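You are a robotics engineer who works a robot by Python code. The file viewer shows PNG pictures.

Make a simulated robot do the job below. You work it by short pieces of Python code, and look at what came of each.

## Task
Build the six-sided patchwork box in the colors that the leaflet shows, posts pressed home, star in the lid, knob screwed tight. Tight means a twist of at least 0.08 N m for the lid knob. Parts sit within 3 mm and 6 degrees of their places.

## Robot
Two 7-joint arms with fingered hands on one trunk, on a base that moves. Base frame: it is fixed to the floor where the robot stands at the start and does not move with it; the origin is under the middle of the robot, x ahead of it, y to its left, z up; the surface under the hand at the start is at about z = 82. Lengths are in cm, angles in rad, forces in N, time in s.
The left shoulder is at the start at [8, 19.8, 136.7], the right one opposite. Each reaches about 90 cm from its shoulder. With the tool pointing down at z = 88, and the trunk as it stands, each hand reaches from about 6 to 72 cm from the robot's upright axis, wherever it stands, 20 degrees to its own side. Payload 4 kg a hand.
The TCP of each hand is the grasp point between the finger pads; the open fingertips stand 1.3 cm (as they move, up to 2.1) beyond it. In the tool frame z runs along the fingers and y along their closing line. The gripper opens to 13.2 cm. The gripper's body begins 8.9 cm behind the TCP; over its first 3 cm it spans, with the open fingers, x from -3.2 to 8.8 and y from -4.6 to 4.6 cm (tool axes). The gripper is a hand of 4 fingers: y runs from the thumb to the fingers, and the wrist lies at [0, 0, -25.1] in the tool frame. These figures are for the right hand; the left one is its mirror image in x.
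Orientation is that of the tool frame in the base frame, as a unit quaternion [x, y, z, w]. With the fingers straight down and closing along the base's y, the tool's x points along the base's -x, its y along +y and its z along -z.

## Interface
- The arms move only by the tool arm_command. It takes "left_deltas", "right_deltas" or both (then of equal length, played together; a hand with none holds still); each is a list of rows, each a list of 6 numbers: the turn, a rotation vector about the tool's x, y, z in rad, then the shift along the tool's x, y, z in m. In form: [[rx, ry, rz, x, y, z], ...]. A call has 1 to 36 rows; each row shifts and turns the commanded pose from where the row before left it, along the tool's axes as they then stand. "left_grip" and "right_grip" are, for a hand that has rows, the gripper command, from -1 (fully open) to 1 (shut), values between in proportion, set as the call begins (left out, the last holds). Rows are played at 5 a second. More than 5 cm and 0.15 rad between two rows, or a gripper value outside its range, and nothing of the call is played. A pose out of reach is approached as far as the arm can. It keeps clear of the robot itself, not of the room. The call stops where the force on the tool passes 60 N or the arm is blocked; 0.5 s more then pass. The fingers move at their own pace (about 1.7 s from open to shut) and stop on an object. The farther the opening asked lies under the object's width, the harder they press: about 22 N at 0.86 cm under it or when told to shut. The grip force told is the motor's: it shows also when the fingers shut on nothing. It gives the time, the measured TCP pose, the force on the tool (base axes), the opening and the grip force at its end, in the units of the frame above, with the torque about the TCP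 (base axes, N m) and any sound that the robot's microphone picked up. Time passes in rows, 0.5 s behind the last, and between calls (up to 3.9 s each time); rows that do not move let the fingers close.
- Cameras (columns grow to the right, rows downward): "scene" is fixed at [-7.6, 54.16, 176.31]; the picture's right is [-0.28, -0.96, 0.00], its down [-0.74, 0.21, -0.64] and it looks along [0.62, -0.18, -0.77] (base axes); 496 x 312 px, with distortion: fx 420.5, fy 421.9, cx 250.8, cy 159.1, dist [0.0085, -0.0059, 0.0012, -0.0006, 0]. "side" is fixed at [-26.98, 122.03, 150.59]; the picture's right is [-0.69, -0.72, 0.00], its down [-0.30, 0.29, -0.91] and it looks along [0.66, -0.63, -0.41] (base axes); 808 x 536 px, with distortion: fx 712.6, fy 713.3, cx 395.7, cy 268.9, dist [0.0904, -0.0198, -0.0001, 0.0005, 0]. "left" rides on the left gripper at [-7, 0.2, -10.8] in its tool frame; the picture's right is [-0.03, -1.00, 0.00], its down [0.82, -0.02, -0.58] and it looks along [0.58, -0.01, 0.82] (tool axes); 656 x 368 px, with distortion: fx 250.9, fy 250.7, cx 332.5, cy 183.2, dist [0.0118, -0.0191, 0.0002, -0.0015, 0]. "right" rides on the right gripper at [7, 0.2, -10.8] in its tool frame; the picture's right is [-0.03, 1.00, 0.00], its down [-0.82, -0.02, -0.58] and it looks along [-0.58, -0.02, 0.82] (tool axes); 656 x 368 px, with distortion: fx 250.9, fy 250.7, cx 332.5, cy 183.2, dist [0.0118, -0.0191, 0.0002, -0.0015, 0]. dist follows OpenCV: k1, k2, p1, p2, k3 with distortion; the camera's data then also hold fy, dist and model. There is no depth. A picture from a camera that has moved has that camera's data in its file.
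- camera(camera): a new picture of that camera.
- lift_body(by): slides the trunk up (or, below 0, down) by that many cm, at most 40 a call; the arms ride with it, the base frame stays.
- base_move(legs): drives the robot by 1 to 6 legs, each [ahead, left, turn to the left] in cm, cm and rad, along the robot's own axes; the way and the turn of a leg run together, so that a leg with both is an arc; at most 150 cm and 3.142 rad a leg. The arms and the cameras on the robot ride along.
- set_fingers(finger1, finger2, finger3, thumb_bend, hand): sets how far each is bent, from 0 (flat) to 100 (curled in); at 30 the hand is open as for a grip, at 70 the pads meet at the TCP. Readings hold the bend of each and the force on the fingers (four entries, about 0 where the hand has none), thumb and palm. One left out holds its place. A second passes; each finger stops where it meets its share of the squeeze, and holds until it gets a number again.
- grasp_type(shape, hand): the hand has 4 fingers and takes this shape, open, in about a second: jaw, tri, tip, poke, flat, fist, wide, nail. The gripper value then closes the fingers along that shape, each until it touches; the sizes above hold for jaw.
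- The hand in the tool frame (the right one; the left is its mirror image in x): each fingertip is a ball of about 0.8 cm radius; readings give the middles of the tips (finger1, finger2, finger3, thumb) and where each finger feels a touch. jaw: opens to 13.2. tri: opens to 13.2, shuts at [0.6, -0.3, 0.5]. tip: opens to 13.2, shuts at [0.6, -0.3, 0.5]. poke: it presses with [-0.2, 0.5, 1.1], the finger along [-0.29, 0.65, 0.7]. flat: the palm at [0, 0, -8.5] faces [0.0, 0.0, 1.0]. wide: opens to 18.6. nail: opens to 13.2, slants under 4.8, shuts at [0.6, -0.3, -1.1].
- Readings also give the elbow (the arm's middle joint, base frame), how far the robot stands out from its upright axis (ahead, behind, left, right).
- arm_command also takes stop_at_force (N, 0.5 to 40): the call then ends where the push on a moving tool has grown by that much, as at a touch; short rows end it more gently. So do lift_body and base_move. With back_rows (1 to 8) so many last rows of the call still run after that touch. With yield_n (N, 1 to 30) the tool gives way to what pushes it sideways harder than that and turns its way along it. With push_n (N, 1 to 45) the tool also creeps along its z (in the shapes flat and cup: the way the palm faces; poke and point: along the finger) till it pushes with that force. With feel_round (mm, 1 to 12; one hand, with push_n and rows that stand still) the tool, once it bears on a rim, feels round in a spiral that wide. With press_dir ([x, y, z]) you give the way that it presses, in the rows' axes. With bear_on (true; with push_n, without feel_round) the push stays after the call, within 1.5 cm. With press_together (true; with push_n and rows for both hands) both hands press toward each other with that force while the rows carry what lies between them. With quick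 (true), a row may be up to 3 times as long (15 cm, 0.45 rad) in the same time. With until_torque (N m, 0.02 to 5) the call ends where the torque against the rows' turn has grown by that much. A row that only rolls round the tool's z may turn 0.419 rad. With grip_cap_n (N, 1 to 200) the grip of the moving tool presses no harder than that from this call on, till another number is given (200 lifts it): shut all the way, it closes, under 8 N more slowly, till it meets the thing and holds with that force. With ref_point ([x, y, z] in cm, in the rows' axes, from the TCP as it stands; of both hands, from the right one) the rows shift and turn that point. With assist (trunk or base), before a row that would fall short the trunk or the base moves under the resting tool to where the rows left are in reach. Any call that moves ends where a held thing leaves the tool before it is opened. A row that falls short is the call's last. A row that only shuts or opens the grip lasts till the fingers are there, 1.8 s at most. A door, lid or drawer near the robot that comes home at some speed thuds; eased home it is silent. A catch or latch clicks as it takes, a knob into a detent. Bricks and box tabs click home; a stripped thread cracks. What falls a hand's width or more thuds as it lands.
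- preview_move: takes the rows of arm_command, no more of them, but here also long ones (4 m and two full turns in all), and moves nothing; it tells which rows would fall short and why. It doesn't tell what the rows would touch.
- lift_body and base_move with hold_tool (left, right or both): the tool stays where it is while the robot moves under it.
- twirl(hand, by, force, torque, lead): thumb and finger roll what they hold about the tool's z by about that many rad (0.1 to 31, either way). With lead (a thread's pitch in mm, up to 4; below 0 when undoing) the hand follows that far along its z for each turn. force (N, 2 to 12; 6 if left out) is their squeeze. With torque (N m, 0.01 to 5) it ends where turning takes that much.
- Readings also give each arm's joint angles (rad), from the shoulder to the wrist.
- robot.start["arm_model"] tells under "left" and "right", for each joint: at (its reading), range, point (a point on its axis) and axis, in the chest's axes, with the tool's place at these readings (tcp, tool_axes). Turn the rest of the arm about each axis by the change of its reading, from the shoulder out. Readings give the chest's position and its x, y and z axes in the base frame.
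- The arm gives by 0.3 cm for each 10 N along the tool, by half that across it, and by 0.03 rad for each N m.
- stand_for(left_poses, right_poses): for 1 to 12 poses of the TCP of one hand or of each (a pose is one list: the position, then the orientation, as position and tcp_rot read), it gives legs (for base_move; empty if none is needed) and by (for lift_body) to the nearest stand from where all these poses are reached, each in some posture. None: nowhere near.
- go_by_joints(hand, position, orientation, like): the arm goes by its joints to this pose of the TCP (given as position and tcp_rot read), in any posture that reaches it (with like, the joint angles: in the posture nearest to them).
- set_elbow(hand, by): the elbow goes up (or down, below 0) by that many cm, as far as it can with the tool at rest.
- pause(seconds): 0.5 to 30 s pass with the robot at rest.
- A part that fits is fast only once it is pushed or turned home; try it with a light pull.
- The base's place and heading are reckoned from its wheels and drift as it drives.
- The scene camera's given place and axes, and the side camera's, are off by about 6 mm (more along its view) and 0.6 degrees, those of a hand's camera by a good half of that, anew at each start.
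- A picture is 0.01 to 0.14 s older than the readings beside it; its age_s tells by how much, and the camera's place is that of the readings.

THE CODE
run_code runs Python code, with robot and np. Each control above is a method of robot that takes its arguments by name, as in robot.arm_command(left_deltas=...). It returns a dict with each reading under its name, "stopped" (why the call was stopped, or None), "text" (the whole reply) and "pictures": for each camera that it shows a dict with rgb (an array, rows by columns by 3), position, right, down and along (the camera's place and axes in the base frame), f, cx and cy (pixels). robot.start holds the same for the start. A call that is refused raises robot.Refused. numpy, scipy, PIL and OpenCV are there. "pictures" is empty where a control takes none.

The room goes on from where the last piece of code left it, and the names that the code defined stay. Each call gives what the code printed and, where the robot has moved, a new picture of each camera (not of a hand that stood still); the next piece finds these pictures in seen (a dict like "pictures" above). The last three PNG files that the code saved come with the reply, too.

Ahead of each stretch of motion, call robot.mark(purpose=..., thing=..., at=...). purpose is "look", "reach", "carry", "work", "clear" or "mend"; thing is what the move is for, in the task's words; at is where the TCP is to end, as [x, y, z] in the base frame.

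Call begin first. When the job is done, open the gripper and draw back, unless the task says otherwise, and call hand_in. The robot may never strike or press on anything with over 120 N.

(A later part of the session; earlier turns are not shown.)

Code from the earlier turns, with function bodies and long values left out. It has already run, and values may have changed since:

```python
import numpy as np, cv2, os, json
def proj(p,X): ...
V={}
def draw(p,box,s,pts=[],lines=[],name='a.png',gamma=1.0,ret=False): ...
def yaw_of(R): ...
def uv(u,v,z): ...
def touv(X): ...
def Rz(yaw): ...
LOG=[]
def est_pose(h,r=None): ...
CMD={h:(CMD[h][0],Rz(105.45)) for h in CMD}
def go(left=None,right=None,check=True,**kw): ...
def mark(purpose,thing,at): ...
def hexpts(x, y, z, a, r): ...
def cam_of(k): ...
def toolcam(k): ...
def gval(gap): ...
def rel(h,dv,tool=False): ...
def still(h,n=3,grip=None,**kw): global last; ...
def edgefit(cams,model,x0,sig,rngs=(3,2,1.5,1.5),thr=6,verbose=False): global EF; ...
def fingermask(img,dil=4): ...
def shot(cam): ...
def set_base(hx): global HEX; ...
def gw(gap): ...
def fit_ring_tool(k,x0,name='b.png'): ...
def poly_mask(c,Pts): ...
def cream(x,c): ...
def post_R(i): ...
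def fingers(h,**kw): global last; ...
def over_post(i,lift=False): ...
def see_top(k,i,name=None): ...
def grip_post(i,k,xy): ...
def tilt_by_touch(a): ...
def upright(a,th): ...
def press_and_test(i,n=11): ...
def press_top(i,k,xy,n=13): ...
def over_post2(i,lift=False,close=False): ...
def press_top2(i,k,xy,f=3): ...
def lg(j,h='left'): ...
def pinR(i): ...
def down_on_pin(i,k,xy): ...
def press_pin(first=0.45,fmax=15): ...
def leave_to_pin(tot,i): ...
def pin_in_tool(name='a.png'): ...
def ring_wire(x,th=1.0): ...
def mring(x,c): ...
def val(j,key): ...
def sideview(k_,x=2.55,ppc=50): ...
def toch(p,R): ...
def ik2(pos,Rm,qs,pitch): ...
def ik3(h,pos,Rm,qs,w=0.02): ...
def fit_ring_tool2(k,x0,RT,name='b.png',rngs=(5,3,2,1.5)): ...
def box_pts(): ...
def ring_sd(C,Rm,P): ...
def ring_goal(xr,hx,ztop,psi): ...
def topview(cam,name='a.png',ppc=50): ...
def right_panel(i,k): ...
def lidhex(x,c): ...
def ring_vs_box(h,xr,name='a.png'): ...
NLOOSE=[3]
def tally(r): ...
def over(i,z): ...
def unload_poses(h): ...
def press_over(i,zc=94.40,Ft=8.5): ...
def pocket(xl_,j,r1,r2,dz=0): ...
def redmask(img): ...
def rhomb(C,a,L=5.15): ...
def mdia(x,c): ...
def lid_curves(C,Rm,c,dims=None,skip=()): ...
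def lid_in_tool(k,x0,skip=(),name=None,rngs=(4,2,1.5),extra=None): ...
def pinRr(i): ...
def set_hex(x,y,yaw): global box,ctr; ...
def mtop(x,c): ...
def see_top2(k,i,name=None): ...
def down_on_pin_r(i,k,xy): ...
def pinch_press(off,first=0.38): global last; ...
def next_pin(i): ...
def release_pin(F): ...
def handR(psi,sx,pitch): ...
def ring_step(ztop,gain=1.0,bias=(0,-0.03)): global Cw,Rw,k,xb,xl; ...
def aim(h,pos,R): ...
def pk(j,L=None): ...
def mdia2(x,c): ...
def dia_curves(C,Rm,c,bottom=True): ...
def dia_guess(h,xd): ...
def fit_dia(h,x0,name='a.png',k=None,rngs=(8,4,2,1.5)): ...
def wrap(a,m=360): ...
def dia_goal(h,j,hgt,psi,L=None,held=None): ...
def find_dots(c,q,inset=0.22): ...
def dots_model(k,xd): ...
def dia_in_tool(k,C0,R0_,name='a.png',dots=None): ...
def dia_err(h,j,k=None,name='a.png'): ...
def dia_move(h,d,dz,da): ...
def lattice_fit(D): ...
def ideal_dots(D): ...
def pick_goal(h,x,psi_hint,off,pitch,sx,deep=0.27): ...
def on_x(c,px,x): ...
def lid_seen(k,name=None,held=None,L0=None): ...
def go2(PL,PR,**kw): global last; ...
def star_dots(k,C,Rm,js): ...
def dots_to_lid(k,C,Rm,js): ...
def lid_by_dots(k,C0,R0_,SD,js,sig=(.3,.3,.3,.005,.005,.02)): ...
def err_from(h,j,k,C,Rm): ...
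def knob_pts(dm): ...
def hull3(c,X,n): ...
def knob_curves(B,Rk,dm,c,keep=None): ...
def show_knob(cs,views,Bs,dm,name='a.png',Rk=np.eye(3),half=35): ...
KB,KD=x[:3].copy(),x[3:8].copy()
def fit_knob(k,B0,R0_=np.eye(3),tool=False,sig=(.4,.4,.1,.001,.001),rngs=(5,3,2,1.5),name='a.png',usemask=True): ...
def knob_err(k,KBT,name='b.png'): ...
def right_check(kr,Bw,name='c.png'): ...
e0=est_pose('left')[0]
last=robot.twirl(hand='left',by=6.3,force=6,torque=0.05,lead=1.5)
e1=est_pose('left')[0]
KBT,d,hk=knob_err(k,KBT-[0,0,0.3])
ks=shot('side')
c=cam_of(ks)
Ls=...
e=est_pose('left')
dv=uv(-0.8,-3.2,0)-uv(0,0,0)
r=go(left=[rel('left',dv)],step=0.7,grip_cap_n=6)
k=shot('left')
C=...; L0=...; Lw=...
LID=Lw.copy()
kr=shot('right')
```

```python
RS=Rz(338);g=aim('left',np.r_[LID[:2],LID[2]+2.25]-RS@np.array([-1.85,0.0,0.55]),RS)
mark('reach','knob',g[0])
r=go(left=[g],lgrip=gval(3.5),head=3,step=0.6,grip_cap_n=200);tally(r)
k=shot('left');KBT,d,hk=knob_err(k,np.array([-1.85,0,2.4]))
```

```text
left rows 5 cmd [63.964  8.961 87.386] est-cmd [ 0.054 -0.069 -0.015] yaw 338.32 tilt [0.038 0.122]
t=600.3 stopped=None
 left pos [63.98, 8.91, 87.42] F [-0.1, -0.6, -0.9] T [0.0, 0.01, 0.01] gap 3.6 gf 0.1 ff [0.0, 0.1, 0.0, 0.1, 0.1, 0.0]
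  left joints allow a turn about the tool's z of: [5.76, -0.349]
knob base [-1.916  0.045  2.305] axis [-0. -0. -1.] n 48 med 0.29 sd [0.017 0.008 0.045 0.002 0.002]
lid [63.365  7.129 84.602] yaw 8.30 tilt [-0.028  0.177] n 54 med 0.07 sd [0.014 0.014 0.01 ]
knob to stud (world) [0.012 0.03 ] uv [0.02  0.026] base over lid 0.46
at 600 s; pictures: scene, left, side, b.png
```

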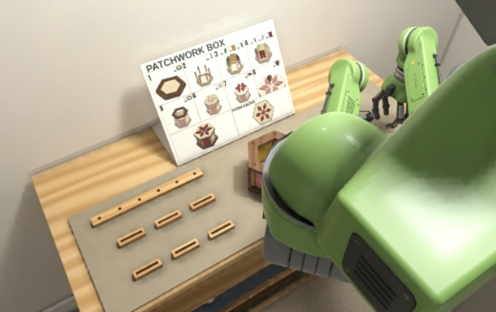

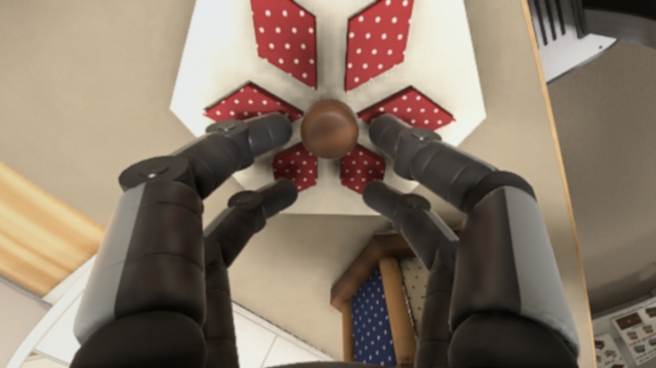

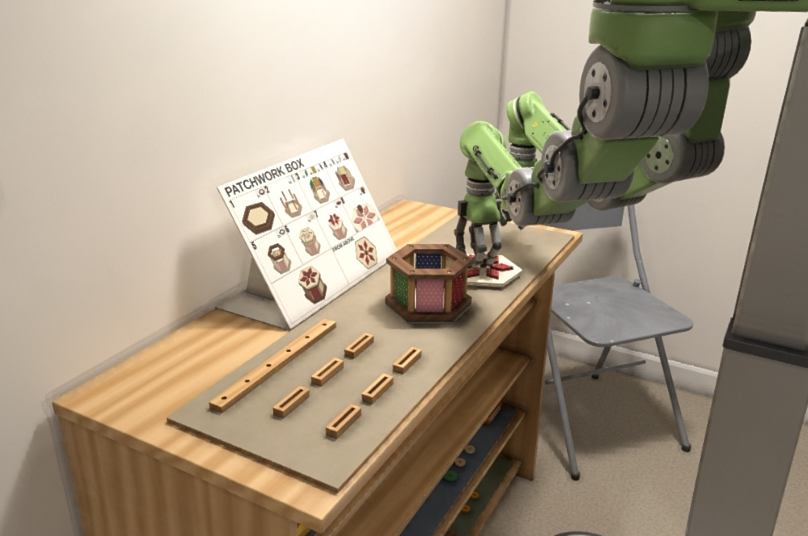

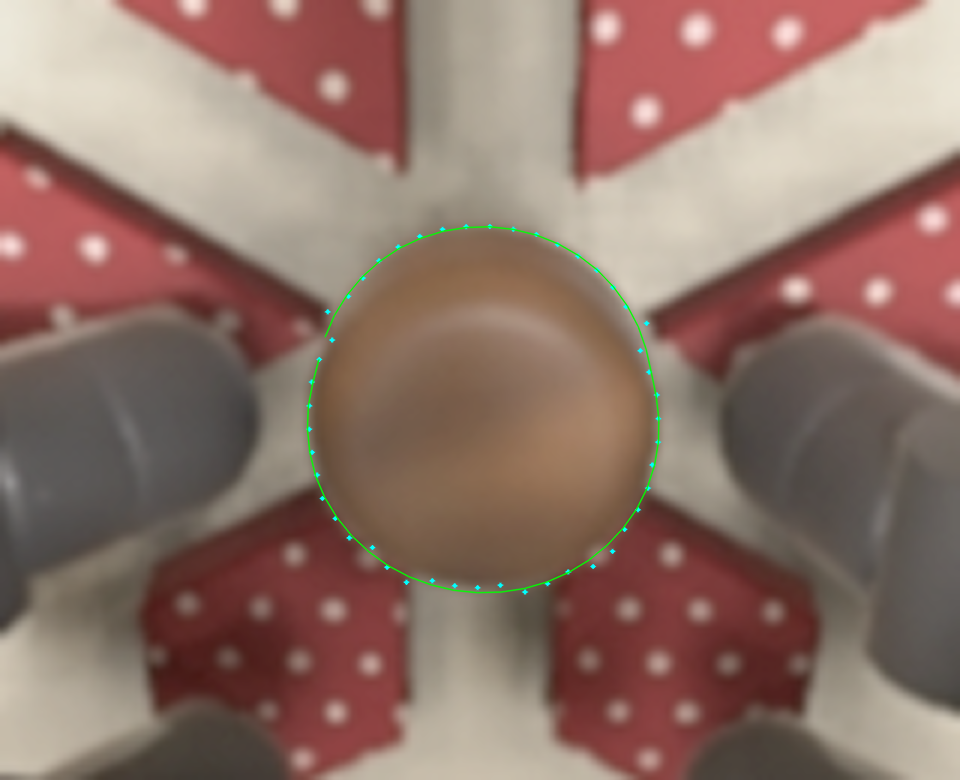

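```python
r=still('left',3,grip=gval(1.0),grip_cap_n=10);tally(r);lg(len(LOG)-1)
k=shot('left');KBT,d,hk=knob_err(k,KBT,name=None)
def screw(n,rate,push,tq,cap,ref=None):
    global last
    ref=[float(KBT[0]),float(KBT[1]),0.55] if ref is None else ref
    p0,R0_=CMD['left'];y0=yaw_of(est_pose('left')[1]);z0=est_pose('left')[0][2]
    kw=dict(ref_point=ref,grip_cap_n=cap)
    if push:kw['push_n']=push
    if tq:kw['until_torque']=tq
    rows=[[0,0,float(a),0,0,0] for a in (rate if np.ndim(rate) else [rate]*n)]
    r=robot.arm_command(left_deltas=rows,**kw);last=r;LOG.append(r['text']);tally(r)
    e=est_pose('left');CMD['left']=(e[0].copy(),Rz(yaw_of(e[1])))
    F=np.array(r['left_contact_force']);T=np.array(r['left_torque']);arm=e[1]@np.array(ref)/100
    print('turned %.1f now psi %.1f dz %.2f'%((y0-yaw_of(e[1]))%360,yaw_of(e[1]),e[0][2]-z0),'torque about knob %.3f'%(T-np.cross(arm,F))[2],'tilt',np.degrees(e[1][:2,2]));lg(len(LOG)-1)
    return r
mark('work','knob',CMD['left'][0])
r=screw(0,[0.07]+[0.14]*20+[0.07],2.5,0.08,10)
k=shot('left');KBT,d,hk=knob_err(k,KBT);C,Rm,Lw=lid_seen(k,'a.png');kr=shot('right');Bw=right_check(kr,np.array([0,0,hk]))
```

```text
317 time_s: 601.6 | position: [63.99, 8.98, 87.31] | contact_force: [-0.6, 0.3, 0.2] | mean force: [0.05, 0.14, 0.11] | torque: [0.04, -0.02, 0.0] | bend: [64.0, 72.0, 72.0, 63.0] | finger forces: [8.2, 0.0, 0.1, 0.0, 8.5, 0.0] | touch: [[-1.74, 1.29, 0.62], -, -, [-1.9, -1.25, 0.66]]
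knob base [-1.88   0.034  2.244] axis [ 0.  0. -1.] n 33 med 0.12 sd [0.017 0.01  0.04  0.002 0.002]
lid [63.356  7.215 84.587] yaw 8.56 tilt [-0.059  0.166] n 46 med 0.05 sd [0.014 0.014 0.01 ]
knob to stud (world) [0.007 0.05 ] uv [0.02  0.047] base over lid 0.53
turned 168.3 now psi 169.8 dz -0.11 torque about knob -0.008 tilt [0.168 0.381]
318 time_s: 606.4 | position: [62.97, 5.4, 87.22] | contact_force: [0.6, -0.2, 3.4] | torque: [0.04, -0.03, -0.02] | bend: [64.0, 72.0, 72.0, 63.0] | finger forces: [9.0, 0.0, 0.0, 0.1, 9.3, 0.0] | touch: [[-1.78, 1.26, 0.55], -, -, [-1.92, -1.22, 0.5]]
knob base [-1.912  0.006  2.194] axis [-0. -0. -1.] n 32 med 0.16 sd [0.017 0.011 0.04  0.002 0.002]
lid [63.355  7.215 84.594] yaw 7.78 tilt [ 0.103 -0.132] n 52 med 0.09 sd [0.016 0.02  0.01 ]
knob to stud (world) [-0.006 -0.065] uv [-0.023 -0.061] base over lid 0.47
lid [63.355  7.215 84.594] yaw 7.78 tilt [ 0.103 -0.132] n 52 med 0.09 sd [0.016 0.02  0.01 ]
lid [63.358  7.029 84.624] yaw 7.75 tilt [-0.054 -0.019] n 90 med 0.08 sd [0.032 0.01  0.022]
knob base [63.406  6.553 85.165] axis [ 0.01  -0.084  0.996] n 12 med 0.17 sd [0.117 0.189 0.098 0.059 0.05 ]
right view: knob - lid centre uv [-0.081 -0.471  0.541]
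at 606 s; pictures: scene, left, side, b.png, a.png, c.png
```

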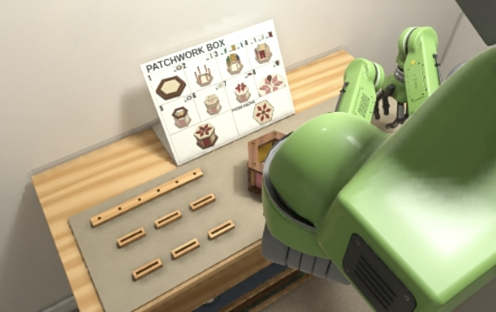

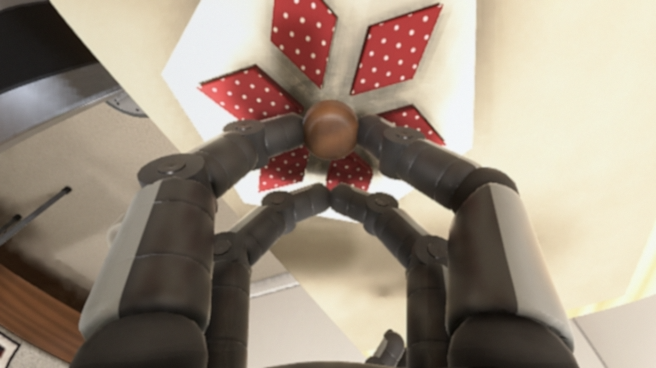

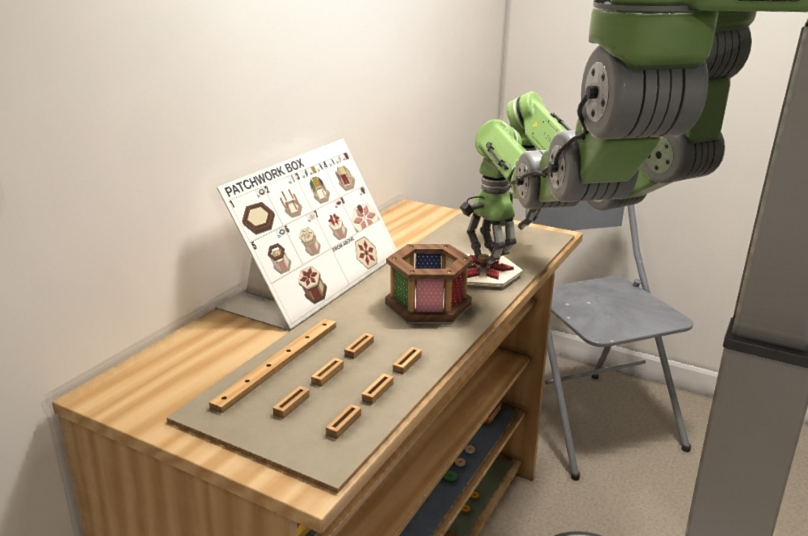

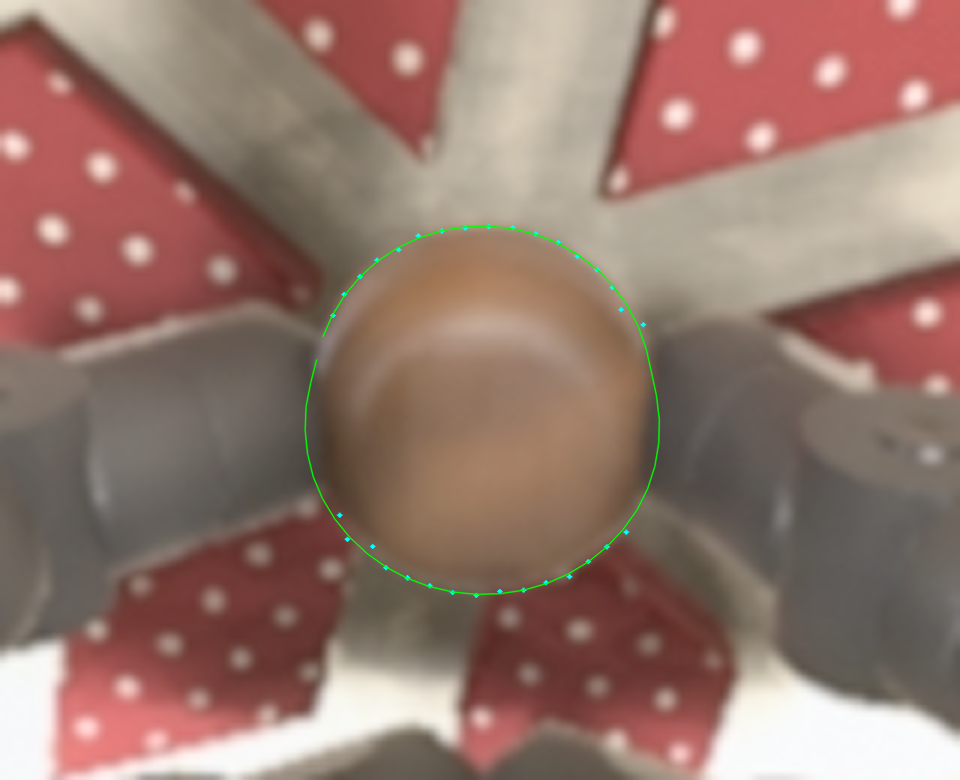

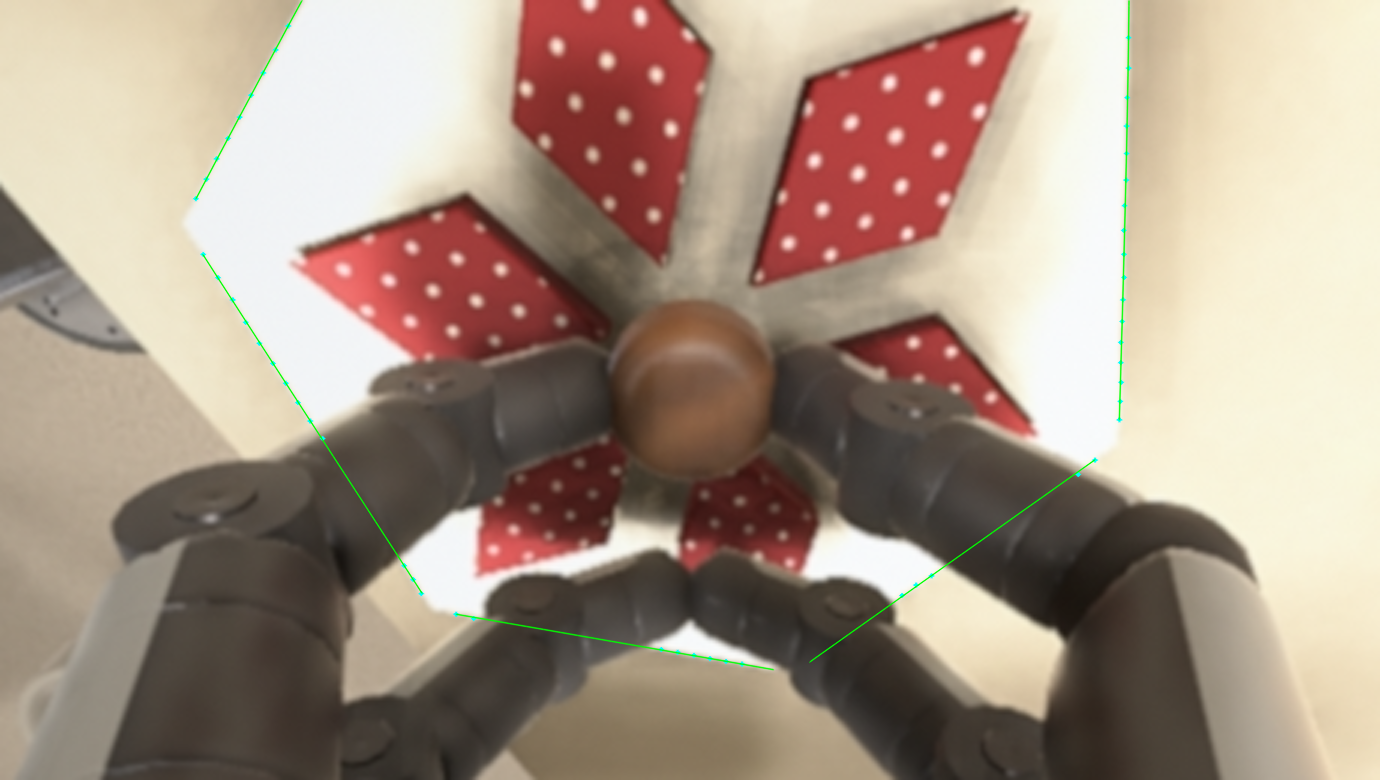

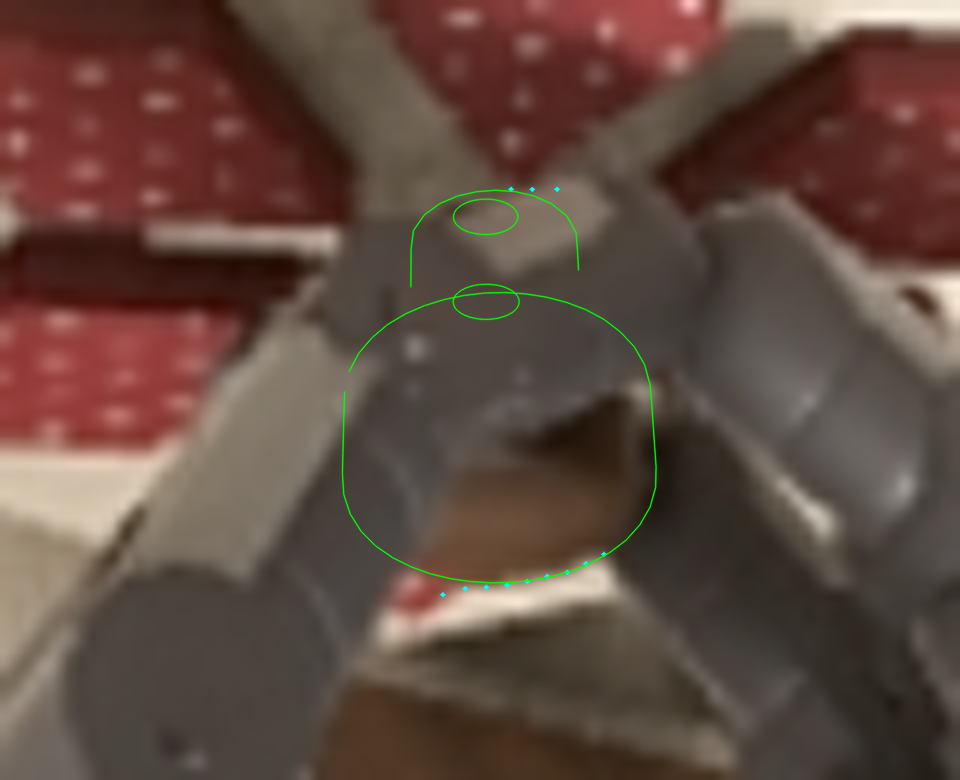

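```python
def knob_h(k,h0=0.35,name=None):
    C,Rm,Lw=lid_seen(k,None);c=toolcam(k);c['mask']=fingermask(c['rgb'],2)
    kp=knob_curves(C+Rm@[0,0,h0],Rm,KD,c);m=lambda x,c:knob_curves(C+Rm@[0,x[1],x[0]]*[1,1,1]+[0,x[2],0],Rm,KD,c,kp)
    x=edgefit([c],m,[h0,0,0],[.3,.001,.05],rngs=(3,2,1.5));print(k,'knob base over lid %.3f'%x[0],'lid z in tool %.3f'%C[2],'med %.2f'%EF['med']);return x[0]
kk_=[q for q in V if V[q]['cam']=='left' and q!='Lx'][-3:]
for q in kk_:knob_h(q)
r=screw(0,[0.07]+[0.14]*17+[0.07],2.5,0.08,10)
k=shot('left');KBT,d,hk=knob_err(k,KBT);knob_h(k);kr=shot('right');Bw=right_check(kr,np.array([0,0,0.3]))
```

```text
lid [63.365  7.129 84.602] yaw 8.30 tilt [-0.028  0.177] n 54 med 0.07 sd [0.014 0.014 0.01 ]
L334 knob base over lid 0.349 lid z in tool 2.765 med 0.37
lid [63.356  7.215 84.587] yaw 8.56 tilt [-0.059  0.166] n 46 med 0.05 sd [0.014 0.014 0.01 ]
L335 knob base over lid 0.400 lid z in tool 2.770 med 0.35
lid [63.355  7.215 84.594] yaw 7.78 tilt [ 0.103 -0.132] n 52 med 0.09 sd [0.016 0.02  0.01 ]
L336 knob base over lid 0.352 lid z in tool 2.667 med 0.36
turned 144.7 now psi 25.1 dz 0.06 torque about knob -0.000 tilt [ 0.228 -0.023]
319 time_s: 610.7 | position: [62.47, 8.91, 87.31] | contact_force: [0.0, -1.2, 2.5] | torque: [-0.04, -0.04, -0.01] | bend: [64.0, 72.0, 72.0, 63.0] | finger forces: [9.3, 0.1, 0.1, 0.0, 10.2, 0.0] | touch: [[-1.8, 1.31, 0.65], -, -, [-1.77, -1.22, 0.57]]
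knob base [-1.872 -0.006  2.272] axis [ 0. -0. -1.] n 27 med 0.13 sd [0.02  0.014 0.052 0.002 0.002]
lid [63.254  7.198 84.63 ] yaw 7.02 tilt [-0.136  0.045] n 48 med 0.04 sd [0.015 0.018 0.01 ]
knob to stud (world) [-0.035  0.033] uv [-0.025  0.041] base over lid 0.41
lid [63.254  7.198 84.63 ] yaw 7.02 tilt [-0.136  0.045] n 48 med 0.04 sd [0.015 0.018 0.01 ]
L338 knob base over lid 0.280 lid z in tool 2.680 med 0.34
lid [63.266  7.12  84.634] yaw 7.14 tilt [-0.055 -0.064] n 89 med 0.09 sd [0.034 0.01  0.023]
knob base [63.314  7.12  84.957] axis [-0.024 -0.019  1.   ] n 50 med 0.40 sd [0.053 0.139 0.076 0.024 0.022]
right view: knob - lid centre uv [ 0.046 -0.013  0.323]
at 611 s; pictures: scene, left, side, b.png, c.png
```

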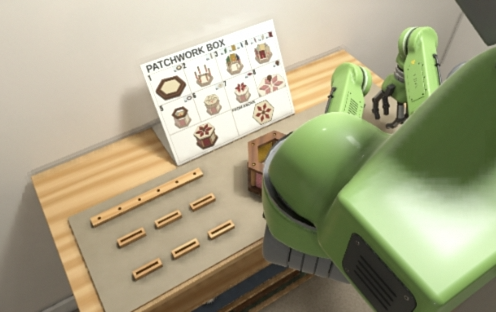

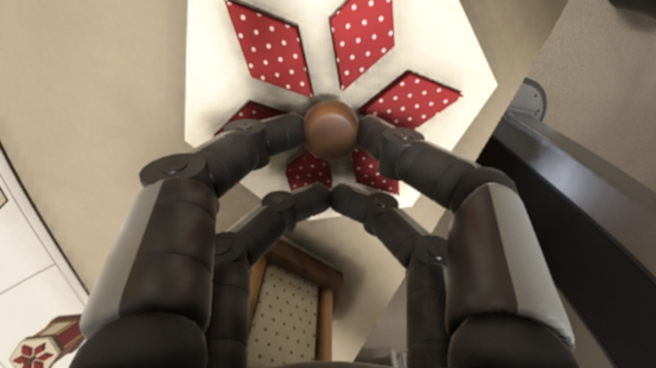

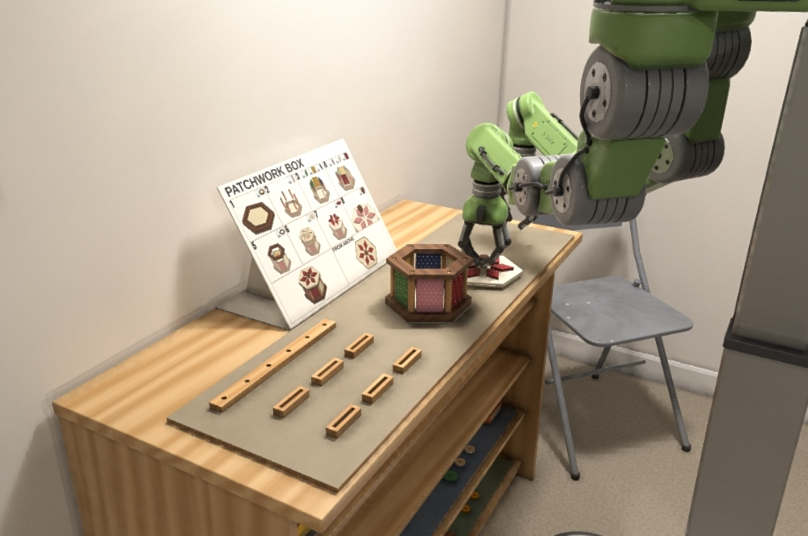

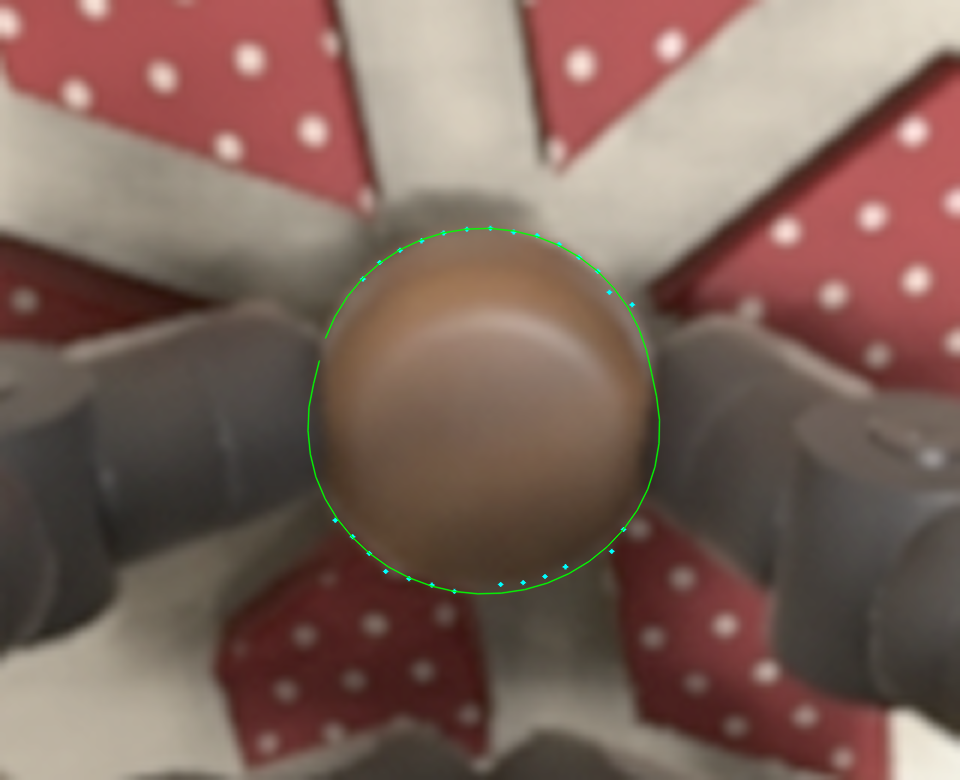

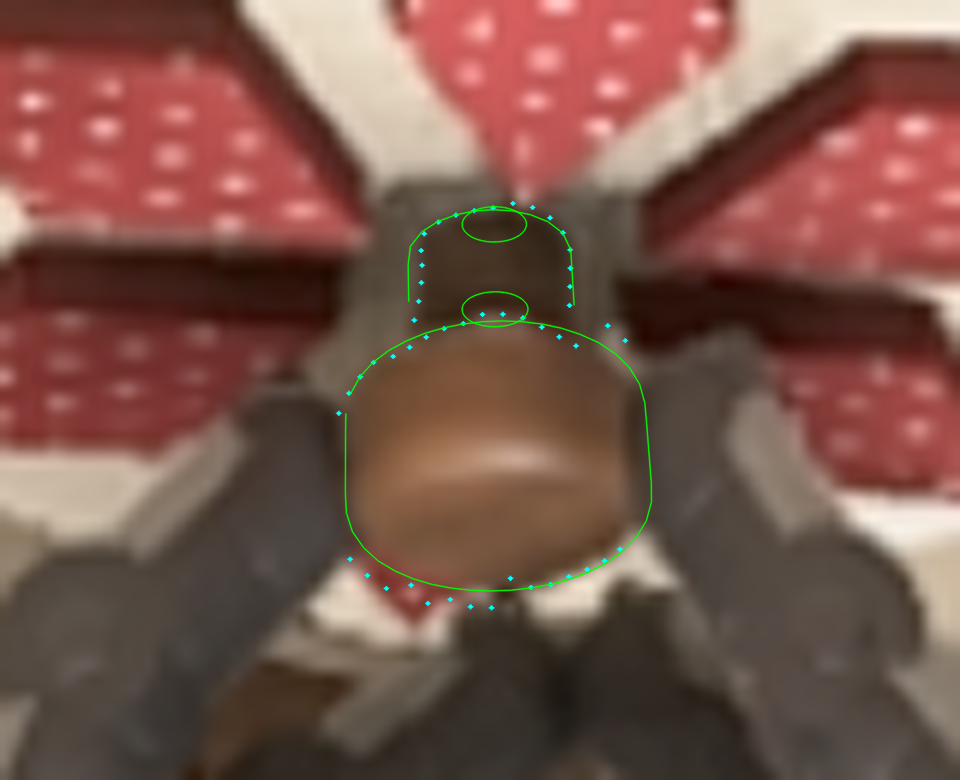

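```python
def rewind(to=335,rate=0.27):
    global last
    e=est_pose('left');ang=np.radians(to-yaw_of(e[1]));n=int(np.ceil(ang/rate));w=np.r_[0.5,np.ones(n-1),0.5];a=-ang*w/w.sum()
    ref=[float(KBT[0]),float(KBT[1]),0.55]
    rows=[[0.]*6]*2+[[0,0,float(t),0,0,0] for t in a]
    r=robot.arm_command(left_deltas=rows,left_grip=gval(3.6),ref_point=ref,grip_cap_n=200);last=r;LOG.append(r['text']);tally(r)
    e=est_pose('left');CMD['left']=(e[0].copy(),Rz(yaw_of(e[1])));print('rewound to %.1f'%yaw_of(e[1]),r['stopped'],'tilt',np.degrees(e[1][:2,2]),r['left_finger forces'])
    return r
def regrip(h0,cap=10,gap=1.0):
    global KBT,LID
    k=shot('left');C,Rm,Lw=lid_seen(k,None);LID=Lw.copy();hk=knob_h(k,h0)
    hc=C+Rm@[0,0,max(hk,0)+1.95];dt=hc-np.array([-1.85,0.0,0.42]);dv=CMD['left'][1]@dt;print('head centre',hc,'shift',dv)
    assert np.linalg.norm(dv)<0.6
    r=go(left=[rel('left',dv)],lgrip=gval(gap),n=1,tail=2,grip_cap_n=cap,quiet=True);tally(r);print(r['left_finger forces'],r['left_contact_force'])
    KBT=np.array([-1.86,0.0,2.37]);return hk
def stroke(deg,rate=0.2,push=2.5,tq=0.08,cap=10):
    ang=np.radians(deg);n=int(np.ceil(ang/rate));w=np.r_[0.5,np.ones(n-1),0.5]
    return screw(0,ang*w/w.sum(),push,tq,cap)
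LID=np.array([63.26,7.17,84.63,np.radians(7.05)])
mark('work','knob',CMD['left'][0])
r=rewind()
hk=regrip(0.3)
r=stroke(310)
k=shot('left');C,Rm,Lw=lid_seen(k,'a.png');knob_h(k,0.2);kr=shot('right');Bw=right_check(kr,np.array([0,0,0.2]))
```

```text
Traceback (most recent call last):
  File "code235", line 21, in <module>
    r=rewind()
  File "code235", line 6, in rewind
    r=robot.arm_command(left_deltas=rows,left_grip=gval(3.6),ref_point=ref,grip_cap_n=200);last=r;LOG.append(r['text']);tally(r)
Refused: row 4 steps farther than a row can; nothing moved
at 611 s; pictures: scene, side
```

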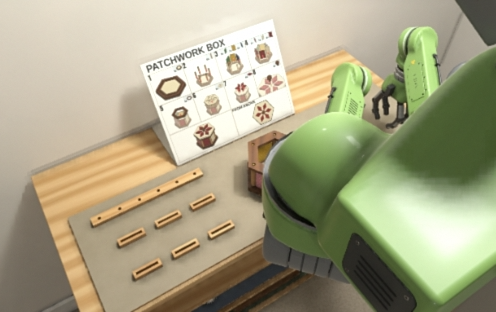

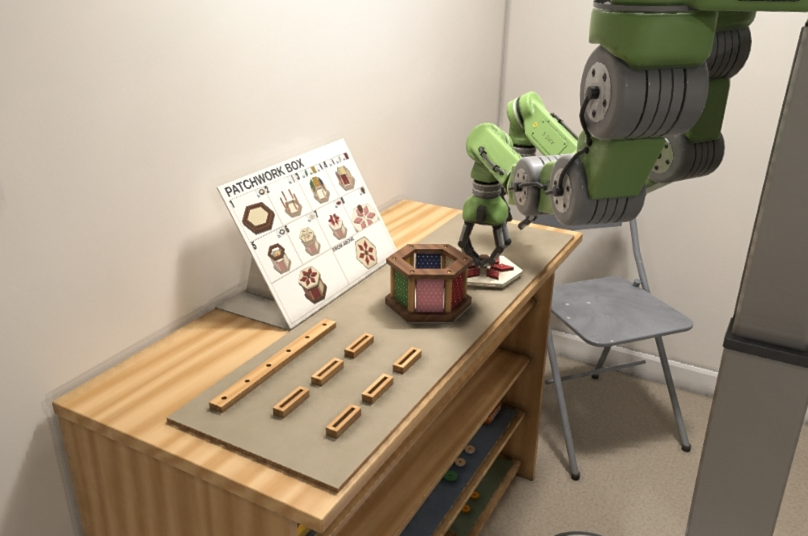

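```python
def rewind(to=333,rate=0.26):
    global last
    e=est_pose('left');ang=np.radians(to-yaw_of(e[1]));n=int(np.ceil(ang/rate));w=np.r_[0.35,0.7,np.ones(n-2),0.65,0.3];a=-ang*w/w.sum()
    ref=[float(KBT[0]),float(KBT[1]),0.55]
    rows=[[0.]*6]*2+[[0,0,float(t),0,0,0] for t in a]
    r=robot.arm_command(left_deltas=rows,left_grip=gval(3.6),ref_point=ref,grip_cap_n=200,quick=True);last=r;LOG.append(r['text']);tally(r)
    e=est_pose('left');CMD['left']=(e[0].copy(),Rz(yaw_of(e[1])));print('rewound to %.1f'%yaw_of(e[1]),r['stopped'],'tilt',np.degrees(e[1][:2,2]),r['left_finger forces'])
    return r
def stroke(deg=303,rate=0.148,push=2.5,tq=0.08,cap=10):
    ang=np.radians(deg);n=int(np.ceil(ang/rate));return screw(0,[ang/n]*n,push,tq,cap)
r=rewind()
hk=regrip(0.3)
r=stroke(303)
k=shot('left');C,Rm,Lw=lid_seen(k,'a.png');knob_h(k,0.2);kr=shot('right');Bw=right_check(kr,np.array([0,0,0.2]))
```

```text
rewound to 333.4 None tilt [0.112 0.053] [0.1, 0.0, 0.0, 0.0, 0.1, 0.1]
lid [63.23   7.191 84.587] yaw 6.98 tilt [-0.033  0.17 ] n 56 med 0.05 sd [0.014 0.014 0.009]
lid [63.23   7.191 84.587] yaw 6.98 tilt [-0.034  0.169] n 56 med 0.05 sd [0.014 0.014 0.009]
L340 knob base over lid 0.280 lid z in tool 2.606 med 0.19
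head centre [-1.972 -0.051  0.376] shift [-0.1   -0.086  0.044]
[8.3, 0.0, 0.1, 0.0, 8.4, 0.1] [-0.1, -0.7, 0.8]
turned 303.2 now psi 30.1 dz -0.17 torque about knob 0.046 tilt [-0.027 -0.009]
322 time_s: 625.9 | position: [62.32, 8.81, 87.16] | contact_force: [-1.0, 0.0, 3.6] | torque: [-0.04, -0.03, 0.03] | bend: [64.0, 72.0, 72.0, 63.0] | finger forces: [9.8, 0.1, 0.0, 0.0, 9.8, 0.1] | touch: [[-1.77, 1.3, 0.63], -, -, [-1.86, -1.34, 0.61]]
lid [63.266  7.236 84.604] yaw 7.24 tilt [-0.141  0.055] n 48 med 0.05 sd [0.014 0.015 0.009]
lid [63.266  7.236 84.604] yaw 7.24 tilt [-0.141  0.055] n 48 med 0.05 sd [0.014 0.015 0.009]
L341 knob base over lid 0.185 lid z in tool 2.473 med 0.38
lid [63.259  7.056 84.635] yaw 7.43 tilt [-0.024 -0.092] n 91 med 0.06 sd [0.033 0.01  0.023]
knob base [63.32   6.947 84.901] axis [0.033 0.009 0.999] n 58 med 0.62 sd [0.057 0.149 0.08  0.022 0.027]
right view: knob - lid centre uv [ 0.03  -0.122  0.266]
at 626 s; pictures: scene, left, side, a.png, c.png
```

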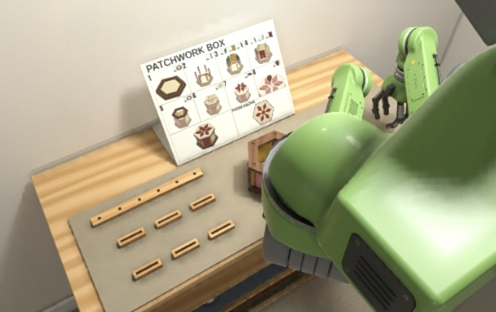

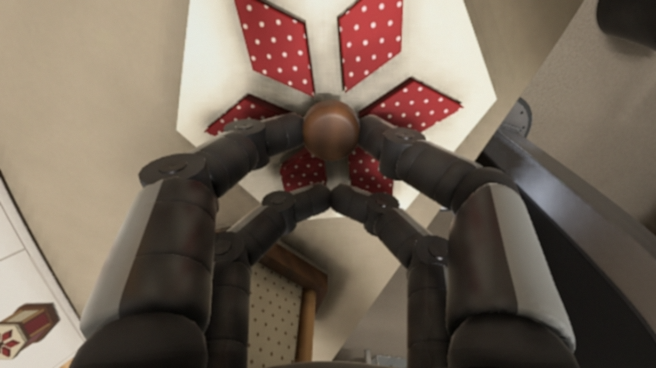

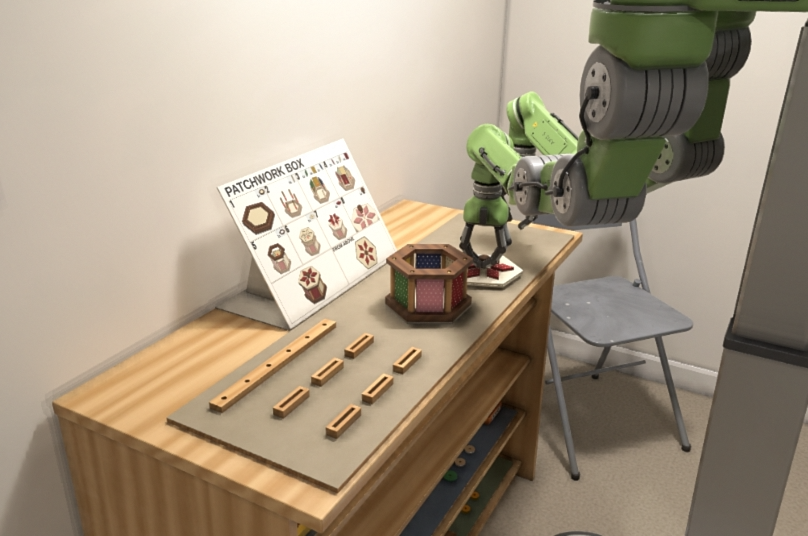

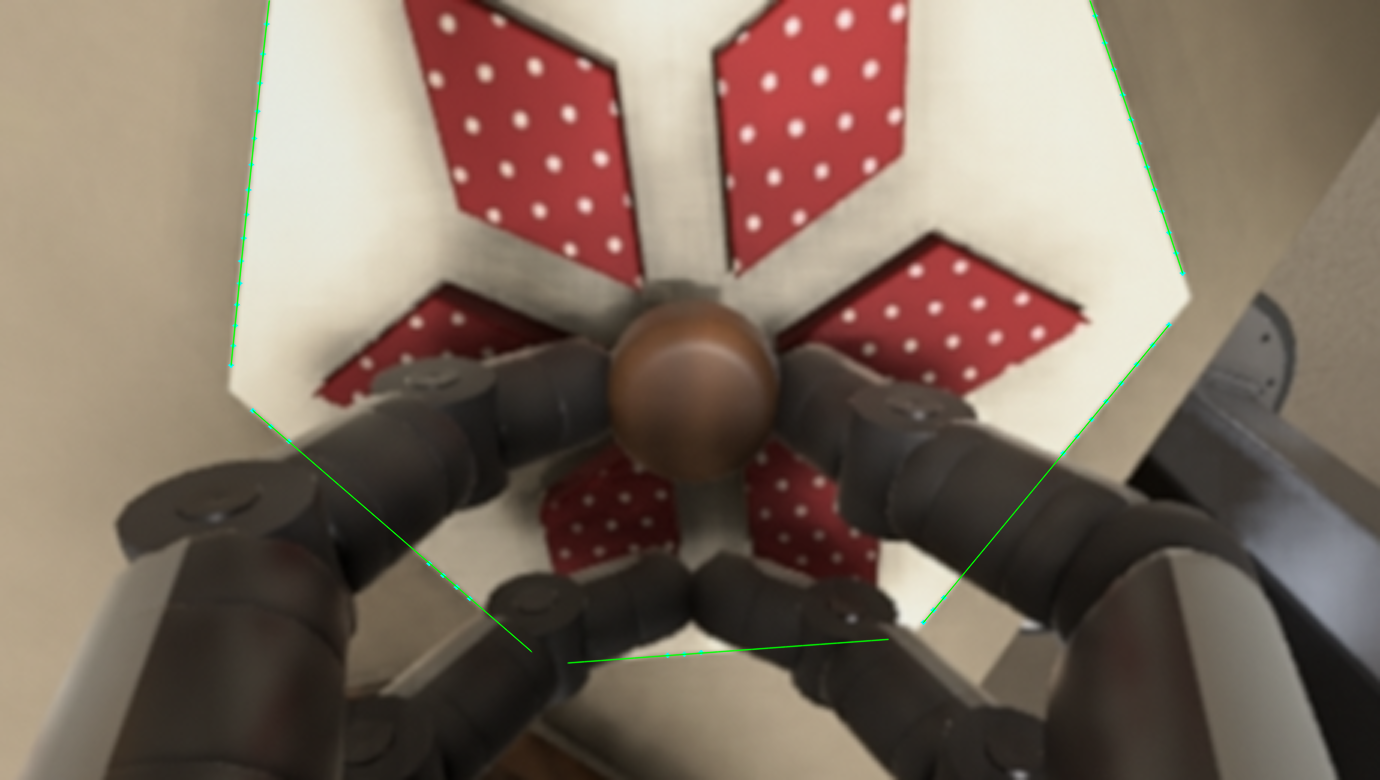

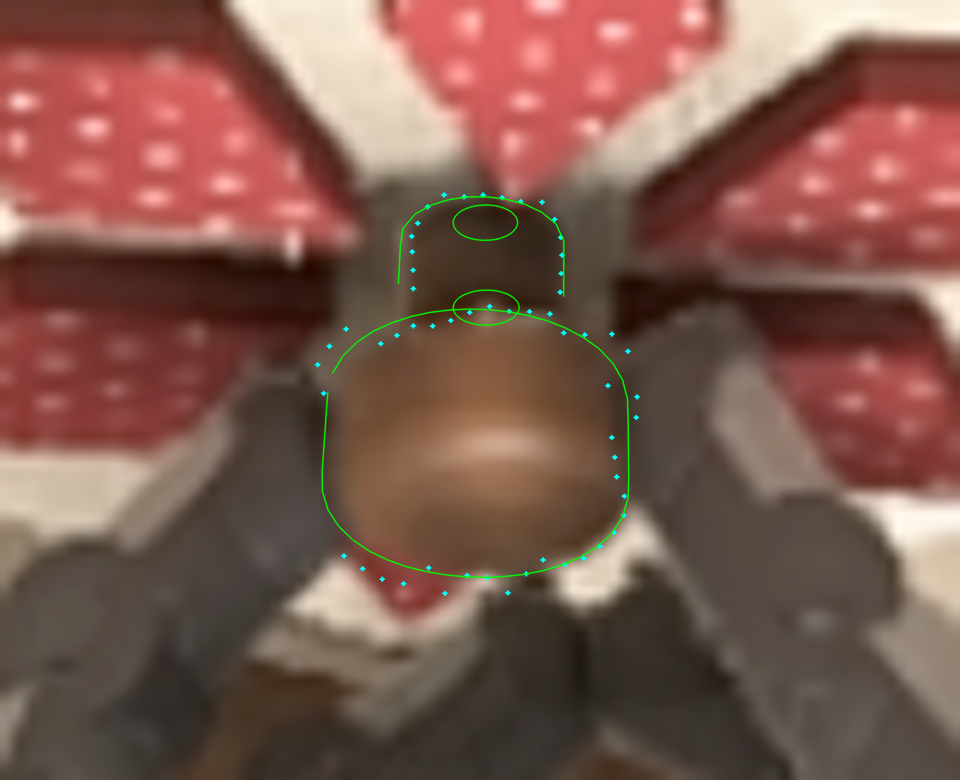

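```python
r=rewind()
hk=regrip(0.18)
r=stroke(303)
k=shot('left');C,Rm,Lw=lid_seen(k,'a.png');knob_h(k,0.1);kr=shot('right');Bw=right_check(kr,np.array([0,0,0.1]))
```

```text
rewound to 333.3 None tilt [-0.016  0.204] [0.0, 0.0, 0.0, 0.1, 0.1, 0.1]
lid [63.213  7.119 84.645] yaw 7.36 tilt [0.026 0.19 ] n 56 med 0.05 sd [0.015 0.014 0.009]
lid [63.213  7.119 84.645] yaw 7.36 tilt [0.028 0.188] n 56 med 0.05 sd [0.015 0.014 0.009]
L343 knob base over lid 0.193 lid z in tool 2.373 med 0.19
head centre [-1.855 -0.056  0.23 ] shift [-0.052  0.021  0.19 ]
[8.2, 0.0, 0.0, 0.1, 8.1, 0.0] [0.8, -0.5, 0.3]
turned 303.2 now psi 30.0 dz -0.10 torque about knob 0.006 tilt [0.27  0.046]
325 time_s: 640.7 | position: [62.08, 8.88, 87.08] | contact_force: [1.9, -0.7, 2.0] | torque: [-0.03, -0.04, 0.03] | bend: [64.0, 72.0, 72.0, 63.0] | finger forces: [10.1, 0.1, 0.0, 0.0, 9.1, 0.0] | touch: [[-1.87, 1.25, 0.52], -, -, [-1.78, -1.28, 0.6]]
lid [63.122  7.156 84.637] yaw 6.67 tilt [-0.257  0.086] n 49 med 0.05 sd [0.014 0.015 0.009]
lid [63.122  7.156 84.637] yaw 6.67 tilt [-0.257  0.086] n 49 med 0.05 sd [0.014 0.015 0.009]
L344 knob base over lid 0.123 lid z in tool 2.501 med 0.41
lid [63.19   7.101 84.631] yaw 6.72 tilt [-0.039 -0.074] n 91 med 0.07 sd [0.033 0.01  0.022]
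knob base [63.16   7.185 84.707] axis [0.002 0.032 0.999] n 51 med 0.21 sd [0.05  0.14  0.075 0.018 0.02 ]
right view: knob - lid centre uv [-0.007  0.089  0.076]
at 641 s; pictures: scene, side, a.png, c.png
```

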